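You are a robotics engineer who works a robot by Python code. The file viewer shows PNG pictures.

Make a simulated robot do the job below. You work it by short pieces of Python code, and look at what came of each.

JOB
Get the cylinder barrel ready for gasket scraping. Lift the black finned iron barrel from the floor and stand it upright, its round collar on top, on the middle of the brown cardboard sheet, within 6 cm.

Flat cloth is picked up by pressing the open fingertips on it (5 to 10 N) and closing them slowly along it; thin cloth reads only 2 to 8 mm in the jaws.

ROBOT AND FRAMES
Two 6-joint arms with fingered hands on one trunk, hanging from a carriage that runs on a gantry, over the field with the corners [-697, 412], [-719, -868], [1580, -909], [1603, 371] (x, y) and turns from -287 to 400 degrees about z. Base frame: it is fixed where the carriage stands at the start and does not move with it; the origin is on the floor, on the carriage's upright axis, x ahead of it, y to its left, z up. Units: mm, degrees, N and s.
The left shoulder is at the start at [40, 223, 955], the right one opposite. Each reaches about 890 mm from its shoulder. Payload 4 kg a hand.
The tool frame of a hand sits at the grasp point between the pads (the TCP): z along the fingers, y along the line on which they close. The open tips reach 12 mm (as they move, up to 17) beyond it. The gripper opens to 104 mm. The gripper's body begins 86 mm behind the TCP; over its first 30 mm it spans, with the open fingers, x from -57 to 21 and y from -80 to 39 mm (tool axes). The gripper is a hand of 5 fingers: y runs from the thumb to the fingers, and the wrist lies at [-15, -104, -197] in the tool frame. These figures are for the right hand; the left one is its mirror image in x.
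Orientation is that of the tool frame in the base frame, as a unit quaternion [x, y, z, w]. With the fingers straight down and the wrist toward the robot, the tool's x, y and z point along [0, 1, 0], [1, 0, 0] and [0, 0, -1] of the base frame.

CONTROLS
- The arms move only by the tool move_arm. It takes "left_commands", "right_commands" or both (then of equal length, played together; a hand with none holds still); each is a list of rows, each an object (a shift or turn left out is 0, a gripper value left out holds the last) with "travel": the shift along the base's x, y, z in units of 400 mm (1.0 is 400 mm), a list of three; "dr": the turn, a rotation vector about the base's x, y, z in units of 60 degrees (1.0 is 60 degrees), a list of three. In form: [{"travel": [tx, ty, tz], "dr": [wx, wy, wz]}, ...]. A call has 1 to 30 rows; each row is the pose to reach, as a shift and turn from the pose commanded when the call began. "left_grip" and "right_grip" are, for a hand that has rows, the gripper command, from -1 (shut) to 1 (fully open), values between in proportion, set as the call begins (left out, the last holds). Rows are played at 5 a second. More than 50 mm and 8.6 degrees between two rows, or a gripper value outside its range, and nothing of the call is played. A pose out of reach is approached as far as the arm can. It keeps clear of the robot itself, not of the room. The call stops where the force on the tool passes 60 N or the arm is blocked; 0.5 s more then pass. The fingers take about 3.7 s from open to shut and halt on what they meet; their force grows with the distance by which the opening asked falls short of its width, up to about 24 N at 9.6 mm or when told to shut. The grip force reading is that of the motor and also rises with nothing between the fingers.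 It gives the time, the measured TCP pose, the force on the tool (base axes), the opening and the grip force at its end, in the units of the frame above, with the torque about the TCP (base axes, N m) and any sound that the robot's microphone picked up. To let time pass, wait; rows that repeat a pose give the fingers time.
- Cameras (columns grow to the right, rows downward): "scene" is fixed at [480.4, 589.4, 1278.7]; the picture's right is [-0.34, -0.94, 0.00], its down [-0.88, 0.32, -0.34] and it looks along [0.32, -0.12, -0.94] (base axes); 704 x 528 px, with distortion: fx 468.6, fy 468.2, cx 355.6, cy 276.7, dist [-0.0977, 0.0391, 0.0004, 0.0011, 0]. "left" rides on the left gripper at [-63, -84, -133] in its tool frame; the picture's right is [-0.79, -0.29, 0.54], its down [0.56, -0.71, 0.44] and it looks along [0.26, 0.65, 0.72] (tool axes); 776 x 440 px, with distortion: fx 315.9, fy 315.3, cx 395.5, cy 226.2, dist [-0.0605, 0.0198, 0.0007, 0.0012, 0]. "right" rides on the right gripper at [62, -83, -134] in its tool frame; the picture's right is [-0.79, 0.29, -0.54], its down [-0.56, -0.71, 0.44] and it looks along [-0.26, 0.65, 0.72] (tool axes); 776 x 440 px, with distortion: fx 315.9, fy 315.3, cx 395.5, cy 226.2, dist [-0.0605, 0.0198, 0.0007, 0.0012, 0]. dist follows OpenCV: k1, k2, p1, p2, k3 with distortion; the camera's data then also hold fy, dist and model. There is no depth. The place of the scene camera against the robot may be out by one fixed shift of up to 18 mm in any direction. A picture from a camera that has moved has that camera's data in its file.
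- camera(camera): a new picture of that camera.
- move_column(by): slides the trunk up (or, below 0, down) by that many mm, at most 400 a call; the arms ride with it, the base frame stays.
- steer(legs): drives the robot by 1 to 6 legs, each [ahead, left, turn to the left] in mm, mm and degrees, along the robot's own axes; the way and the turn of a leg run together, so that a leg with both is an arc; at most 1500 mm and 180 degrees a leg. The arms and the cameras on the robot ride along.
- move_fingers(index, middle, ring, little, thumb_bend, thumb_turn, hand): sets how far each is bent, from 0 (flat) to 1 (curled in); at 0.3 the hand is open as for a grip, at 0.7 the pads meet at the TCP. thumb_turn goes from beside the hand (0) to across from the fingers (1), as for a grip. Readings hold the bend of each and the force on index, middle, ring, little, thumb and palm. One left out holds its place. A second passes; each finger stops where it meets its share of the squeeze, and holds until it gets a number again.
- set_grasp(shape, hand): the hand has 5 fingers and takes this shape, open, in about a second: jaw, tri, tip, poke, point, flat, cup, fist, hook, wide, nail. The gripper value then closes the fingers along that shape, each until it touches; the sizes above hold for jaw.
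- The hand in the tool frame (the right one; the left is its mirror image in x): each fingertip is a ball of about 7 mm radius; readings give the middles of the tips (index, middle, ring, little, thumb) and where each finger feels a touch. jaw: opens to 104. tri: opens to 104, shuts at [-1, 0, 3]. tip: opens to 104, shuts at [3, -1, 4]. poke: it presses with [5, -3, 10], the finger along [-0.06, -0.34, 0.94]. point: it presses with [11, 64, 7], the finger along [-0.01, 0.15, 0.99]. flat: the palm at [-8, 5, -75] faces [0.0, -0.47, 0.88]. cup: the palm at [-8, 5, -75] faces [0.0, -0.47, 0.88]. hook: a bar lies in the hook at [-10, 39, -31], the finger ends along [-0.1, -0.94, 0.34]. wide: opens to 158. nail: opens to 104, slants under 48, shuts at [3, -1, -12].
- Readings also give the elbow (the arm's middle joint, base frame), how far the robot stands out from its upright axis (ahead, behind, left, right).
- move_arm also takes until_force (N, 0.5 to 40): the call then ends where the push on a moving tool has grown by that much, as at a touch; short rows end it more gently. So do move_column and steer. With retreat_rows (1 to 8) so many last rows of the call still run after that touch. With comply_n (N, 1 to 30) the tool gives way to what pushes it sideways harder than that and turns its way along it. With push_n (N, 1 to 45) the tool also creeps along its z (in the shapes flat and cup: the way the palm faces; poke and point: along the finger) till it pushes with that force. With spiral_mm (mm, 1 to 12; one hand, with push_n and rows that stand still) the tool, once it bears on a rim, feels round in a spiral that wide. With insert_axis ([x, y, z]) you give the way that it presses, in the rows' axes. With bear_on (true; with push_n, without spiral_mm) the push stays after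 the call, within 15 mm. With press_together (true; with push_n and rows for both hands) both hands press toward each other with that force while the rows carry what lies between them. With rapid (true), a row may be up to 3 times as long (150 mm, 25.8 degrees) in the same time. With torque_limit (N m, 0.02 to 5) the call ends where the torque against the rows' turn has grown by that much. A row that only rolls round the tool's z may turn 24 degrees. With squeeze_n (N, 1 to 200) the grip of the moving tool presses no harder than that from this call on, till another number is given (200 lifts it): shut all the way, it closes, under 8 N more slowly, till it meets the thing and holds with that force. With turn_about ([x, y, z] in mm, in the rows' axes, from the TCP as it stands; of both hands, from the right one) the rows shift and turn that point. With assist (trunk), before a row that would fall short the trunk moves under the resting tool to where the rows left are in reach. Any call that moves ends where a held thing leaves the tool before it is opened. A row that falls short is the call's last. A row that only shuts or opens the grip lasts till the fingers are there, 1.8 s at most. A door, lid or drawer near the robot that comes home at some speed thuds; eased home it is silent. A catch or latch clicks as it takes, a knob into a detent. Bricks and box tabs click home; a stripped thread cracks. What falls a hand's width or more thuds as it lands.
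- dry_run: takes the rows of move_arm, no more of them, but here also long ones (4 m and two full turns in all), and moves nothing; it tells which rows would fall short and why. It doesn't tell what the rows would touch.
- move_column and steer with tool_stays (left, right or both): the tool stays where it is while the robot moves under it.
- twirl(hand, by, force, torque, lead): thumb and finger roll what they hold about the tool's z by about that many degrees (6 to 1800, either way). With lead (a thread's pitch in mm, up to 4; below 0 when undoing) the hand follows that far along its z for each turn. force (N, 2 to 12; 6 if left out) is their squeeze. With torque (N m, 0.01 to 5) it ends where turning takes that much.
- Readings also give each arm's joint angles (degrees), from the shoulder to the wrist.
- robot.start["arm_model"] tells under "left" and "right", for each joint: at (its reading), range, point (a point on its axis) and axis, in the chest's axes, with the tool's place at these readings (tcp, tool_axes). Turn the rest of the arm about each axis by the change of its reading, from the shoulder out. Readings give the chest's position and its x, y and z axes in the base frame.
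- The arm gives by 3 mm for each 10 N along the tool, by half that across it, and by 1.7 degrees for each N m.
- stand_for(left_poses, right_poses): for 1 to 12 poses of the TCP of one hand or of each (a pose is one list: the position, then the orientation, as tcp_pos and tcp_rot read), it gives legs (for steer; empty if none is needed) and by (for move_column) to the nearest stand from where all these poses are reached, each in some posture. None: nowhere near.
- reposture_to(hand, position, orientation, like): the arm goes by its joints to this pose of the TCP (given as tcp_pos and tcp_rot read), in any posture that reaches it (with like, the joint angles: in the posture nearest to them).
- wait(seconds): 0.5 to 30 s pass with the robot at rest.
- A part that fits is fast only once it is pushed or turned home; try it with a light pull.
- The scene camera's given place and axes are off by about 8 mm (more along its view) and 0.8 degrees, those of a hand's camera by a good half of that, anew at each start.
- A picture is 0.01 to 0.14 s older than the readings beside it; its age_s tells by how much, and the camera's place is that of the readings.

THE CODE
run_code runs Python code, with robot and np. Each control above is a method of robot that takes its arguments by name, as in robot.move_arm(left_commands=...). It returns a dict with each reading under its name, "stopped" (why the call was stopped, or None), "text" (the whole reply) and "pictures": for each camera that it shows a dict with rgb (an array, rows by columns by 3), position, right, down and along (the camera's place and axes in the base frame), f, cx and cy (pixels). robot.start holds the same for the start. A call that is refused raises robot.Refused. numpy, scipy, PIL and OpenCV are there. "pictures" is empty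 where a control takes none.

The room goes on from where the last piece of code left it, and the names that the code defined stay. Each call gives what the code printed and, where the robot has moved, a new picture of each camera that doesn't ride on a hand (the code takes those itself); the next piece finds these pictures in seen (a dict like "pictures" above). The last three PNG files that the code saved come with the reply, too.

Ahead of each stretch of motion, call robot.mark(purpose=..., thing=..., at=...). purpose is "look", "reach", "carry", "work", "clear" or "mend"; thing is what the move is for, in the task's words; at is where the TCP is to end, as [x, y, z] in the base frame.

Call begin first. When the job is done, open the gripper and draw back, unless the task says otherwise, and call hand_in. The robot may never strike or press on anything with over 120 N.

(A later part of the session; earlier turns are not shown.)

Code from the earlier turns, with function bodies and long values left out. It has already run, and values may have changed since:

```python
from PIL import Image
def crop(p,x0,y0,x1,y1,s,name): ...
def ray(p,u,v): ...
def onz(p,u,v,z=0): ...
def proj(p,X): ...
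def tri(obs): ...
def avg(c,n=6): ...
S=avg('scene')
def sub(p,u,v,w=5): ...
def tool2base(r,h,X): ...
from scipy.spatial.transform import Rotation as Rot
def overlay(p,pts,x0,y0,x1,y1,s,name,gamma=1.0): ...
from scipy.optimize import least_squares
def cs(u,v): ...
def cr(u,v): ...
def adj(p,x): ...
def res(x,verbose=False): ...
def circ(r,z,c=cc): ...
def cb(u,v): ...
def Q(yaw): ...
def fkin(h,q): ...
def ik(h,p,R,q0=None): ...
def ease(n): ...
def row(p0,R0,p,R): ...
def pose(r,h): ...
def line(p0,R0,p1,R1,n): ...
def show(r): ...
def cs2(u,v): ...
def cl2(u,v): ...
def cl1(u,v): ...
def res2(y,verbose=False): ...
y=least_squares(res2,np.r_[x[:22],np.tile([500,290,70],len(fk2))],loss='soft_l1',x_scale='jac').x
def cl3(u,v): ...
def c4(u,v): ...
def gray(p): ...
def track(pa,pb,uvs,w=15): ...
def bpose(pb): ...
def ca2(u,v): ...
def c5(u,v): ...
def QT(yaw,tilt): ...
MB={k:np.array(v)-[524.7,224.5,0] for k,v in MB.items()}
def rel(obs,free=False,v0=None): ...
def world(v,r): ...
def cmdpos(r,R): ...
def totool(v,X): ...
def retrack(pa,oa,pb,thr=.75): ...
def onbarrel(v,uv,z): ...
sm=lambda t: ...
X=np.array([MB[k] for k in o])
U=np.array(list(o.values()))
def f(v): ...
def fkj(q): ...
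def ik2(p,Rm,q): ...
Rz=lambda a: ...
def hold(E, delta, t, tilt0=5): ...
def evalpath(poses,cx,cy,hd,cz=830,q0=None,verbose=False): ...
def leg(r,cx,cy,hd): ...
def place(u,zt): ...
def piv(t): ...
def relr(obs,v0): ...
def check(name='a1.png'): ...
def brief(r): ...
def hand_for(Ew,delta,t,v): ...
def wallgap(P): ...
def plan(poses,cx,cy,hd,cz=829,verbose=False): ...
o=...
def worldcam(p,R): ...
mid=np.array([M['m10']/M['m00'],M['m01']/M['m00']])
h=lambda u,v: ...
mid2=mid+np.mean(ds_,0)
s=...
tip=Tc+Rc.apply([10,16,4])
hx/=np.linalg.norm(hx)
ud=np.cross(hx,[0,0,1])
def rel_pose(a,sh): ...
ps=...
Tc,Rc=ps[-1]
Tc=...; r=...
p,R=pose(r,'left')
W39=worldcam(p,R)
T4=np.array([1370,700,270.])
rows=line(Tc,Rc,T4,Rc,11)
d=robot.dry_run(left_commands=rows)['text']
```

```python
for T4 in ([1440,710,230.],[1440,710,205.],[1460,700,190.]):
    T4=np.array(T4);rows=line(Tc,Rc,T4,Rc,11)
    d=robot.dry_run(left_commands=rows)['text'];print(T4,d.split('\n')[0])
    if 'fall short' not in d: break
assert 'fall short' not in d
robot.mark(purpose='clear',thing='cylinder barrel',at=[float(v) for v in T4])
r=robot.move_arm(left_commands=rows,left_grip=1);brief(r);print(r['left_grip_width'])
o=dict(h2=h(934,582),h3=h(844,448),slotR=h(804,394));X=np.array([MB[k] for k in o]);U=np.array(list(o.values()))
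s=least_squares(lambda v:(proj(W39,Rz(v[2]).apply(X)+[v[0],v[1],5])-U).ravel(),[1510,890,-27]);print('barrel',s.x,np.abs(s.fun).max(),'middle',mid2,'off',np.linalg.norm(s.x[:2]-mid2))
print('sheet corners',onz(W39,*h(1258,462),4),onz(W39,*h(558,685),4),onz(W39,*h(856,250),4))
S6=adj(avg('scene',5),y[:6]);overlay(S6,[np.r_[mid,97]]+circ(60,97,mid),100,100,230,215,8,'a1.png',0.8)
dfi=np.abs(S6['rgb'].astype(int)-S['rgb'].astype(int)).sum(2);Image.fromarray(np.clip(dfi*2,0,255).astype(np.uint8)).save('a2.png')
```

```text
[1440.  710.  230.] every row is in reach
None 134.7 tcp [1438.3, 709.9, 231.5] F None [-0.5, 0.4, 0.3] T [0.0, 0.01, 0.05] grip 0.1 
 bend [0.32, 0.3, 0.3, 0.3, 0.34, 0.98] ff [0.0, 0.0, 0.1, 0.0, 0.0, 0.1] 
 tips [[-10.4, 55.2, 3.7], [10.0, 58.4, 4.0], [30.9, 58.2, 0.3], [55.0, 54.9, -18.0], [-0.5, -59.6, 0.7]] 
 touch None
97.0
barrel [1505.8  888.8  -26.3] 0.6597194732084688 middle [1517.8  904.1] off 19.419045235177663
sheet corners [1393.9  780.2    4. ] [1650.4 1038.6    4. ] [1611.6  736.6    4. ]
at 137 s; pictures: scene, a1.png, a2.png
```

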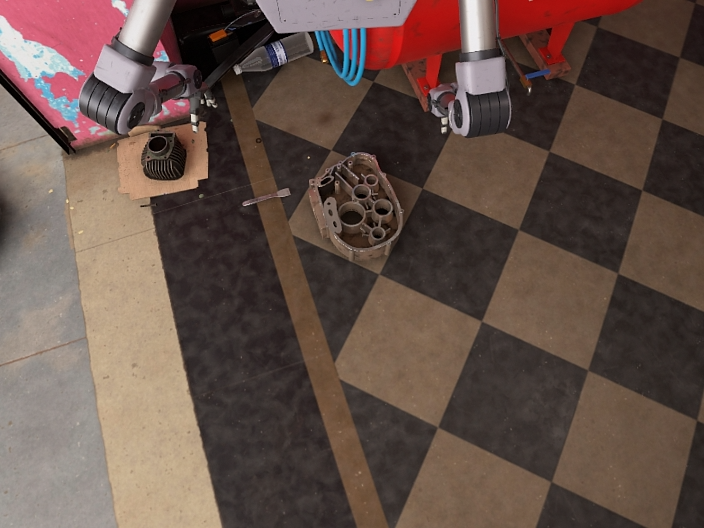

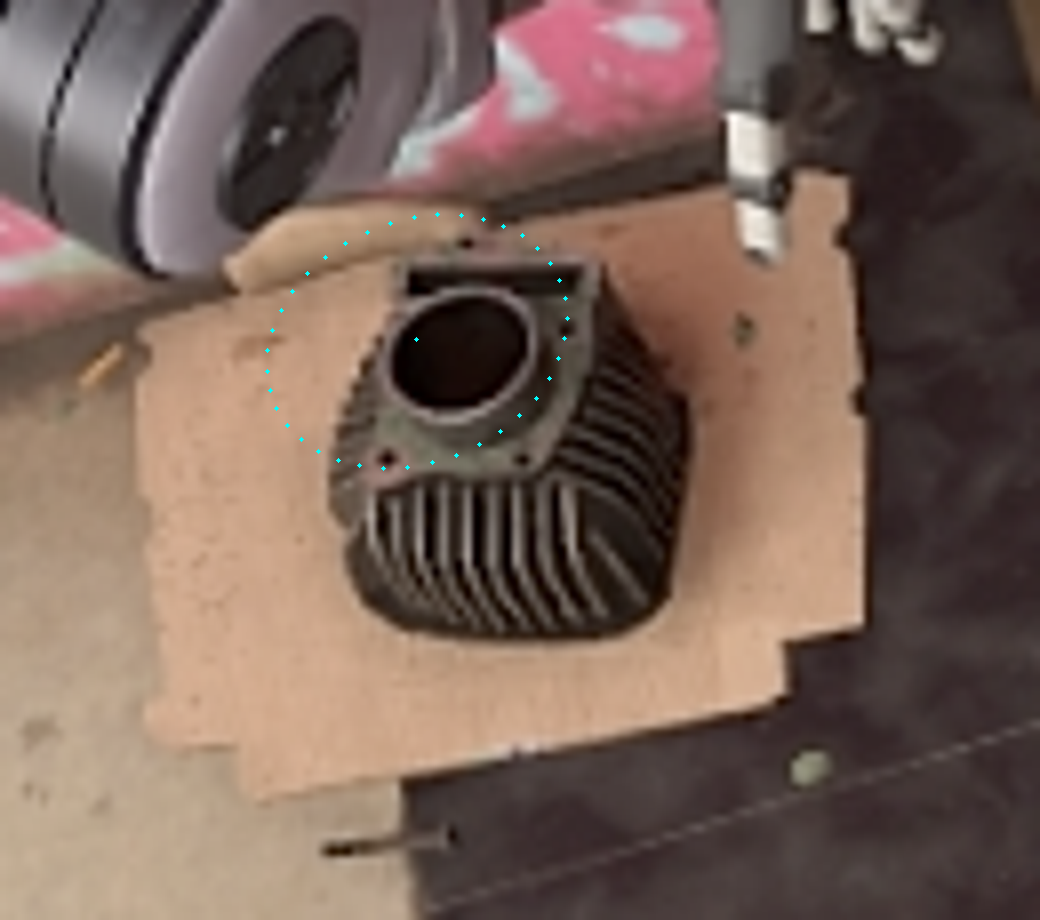

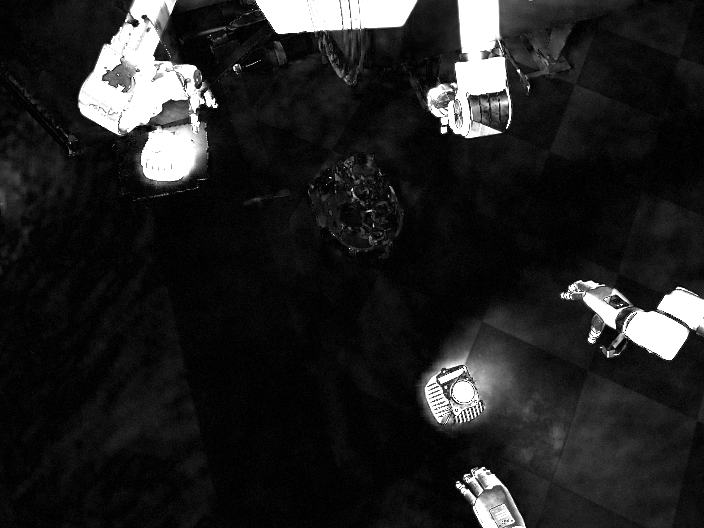

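Request:
hand_in()

```text
Handed in.
```

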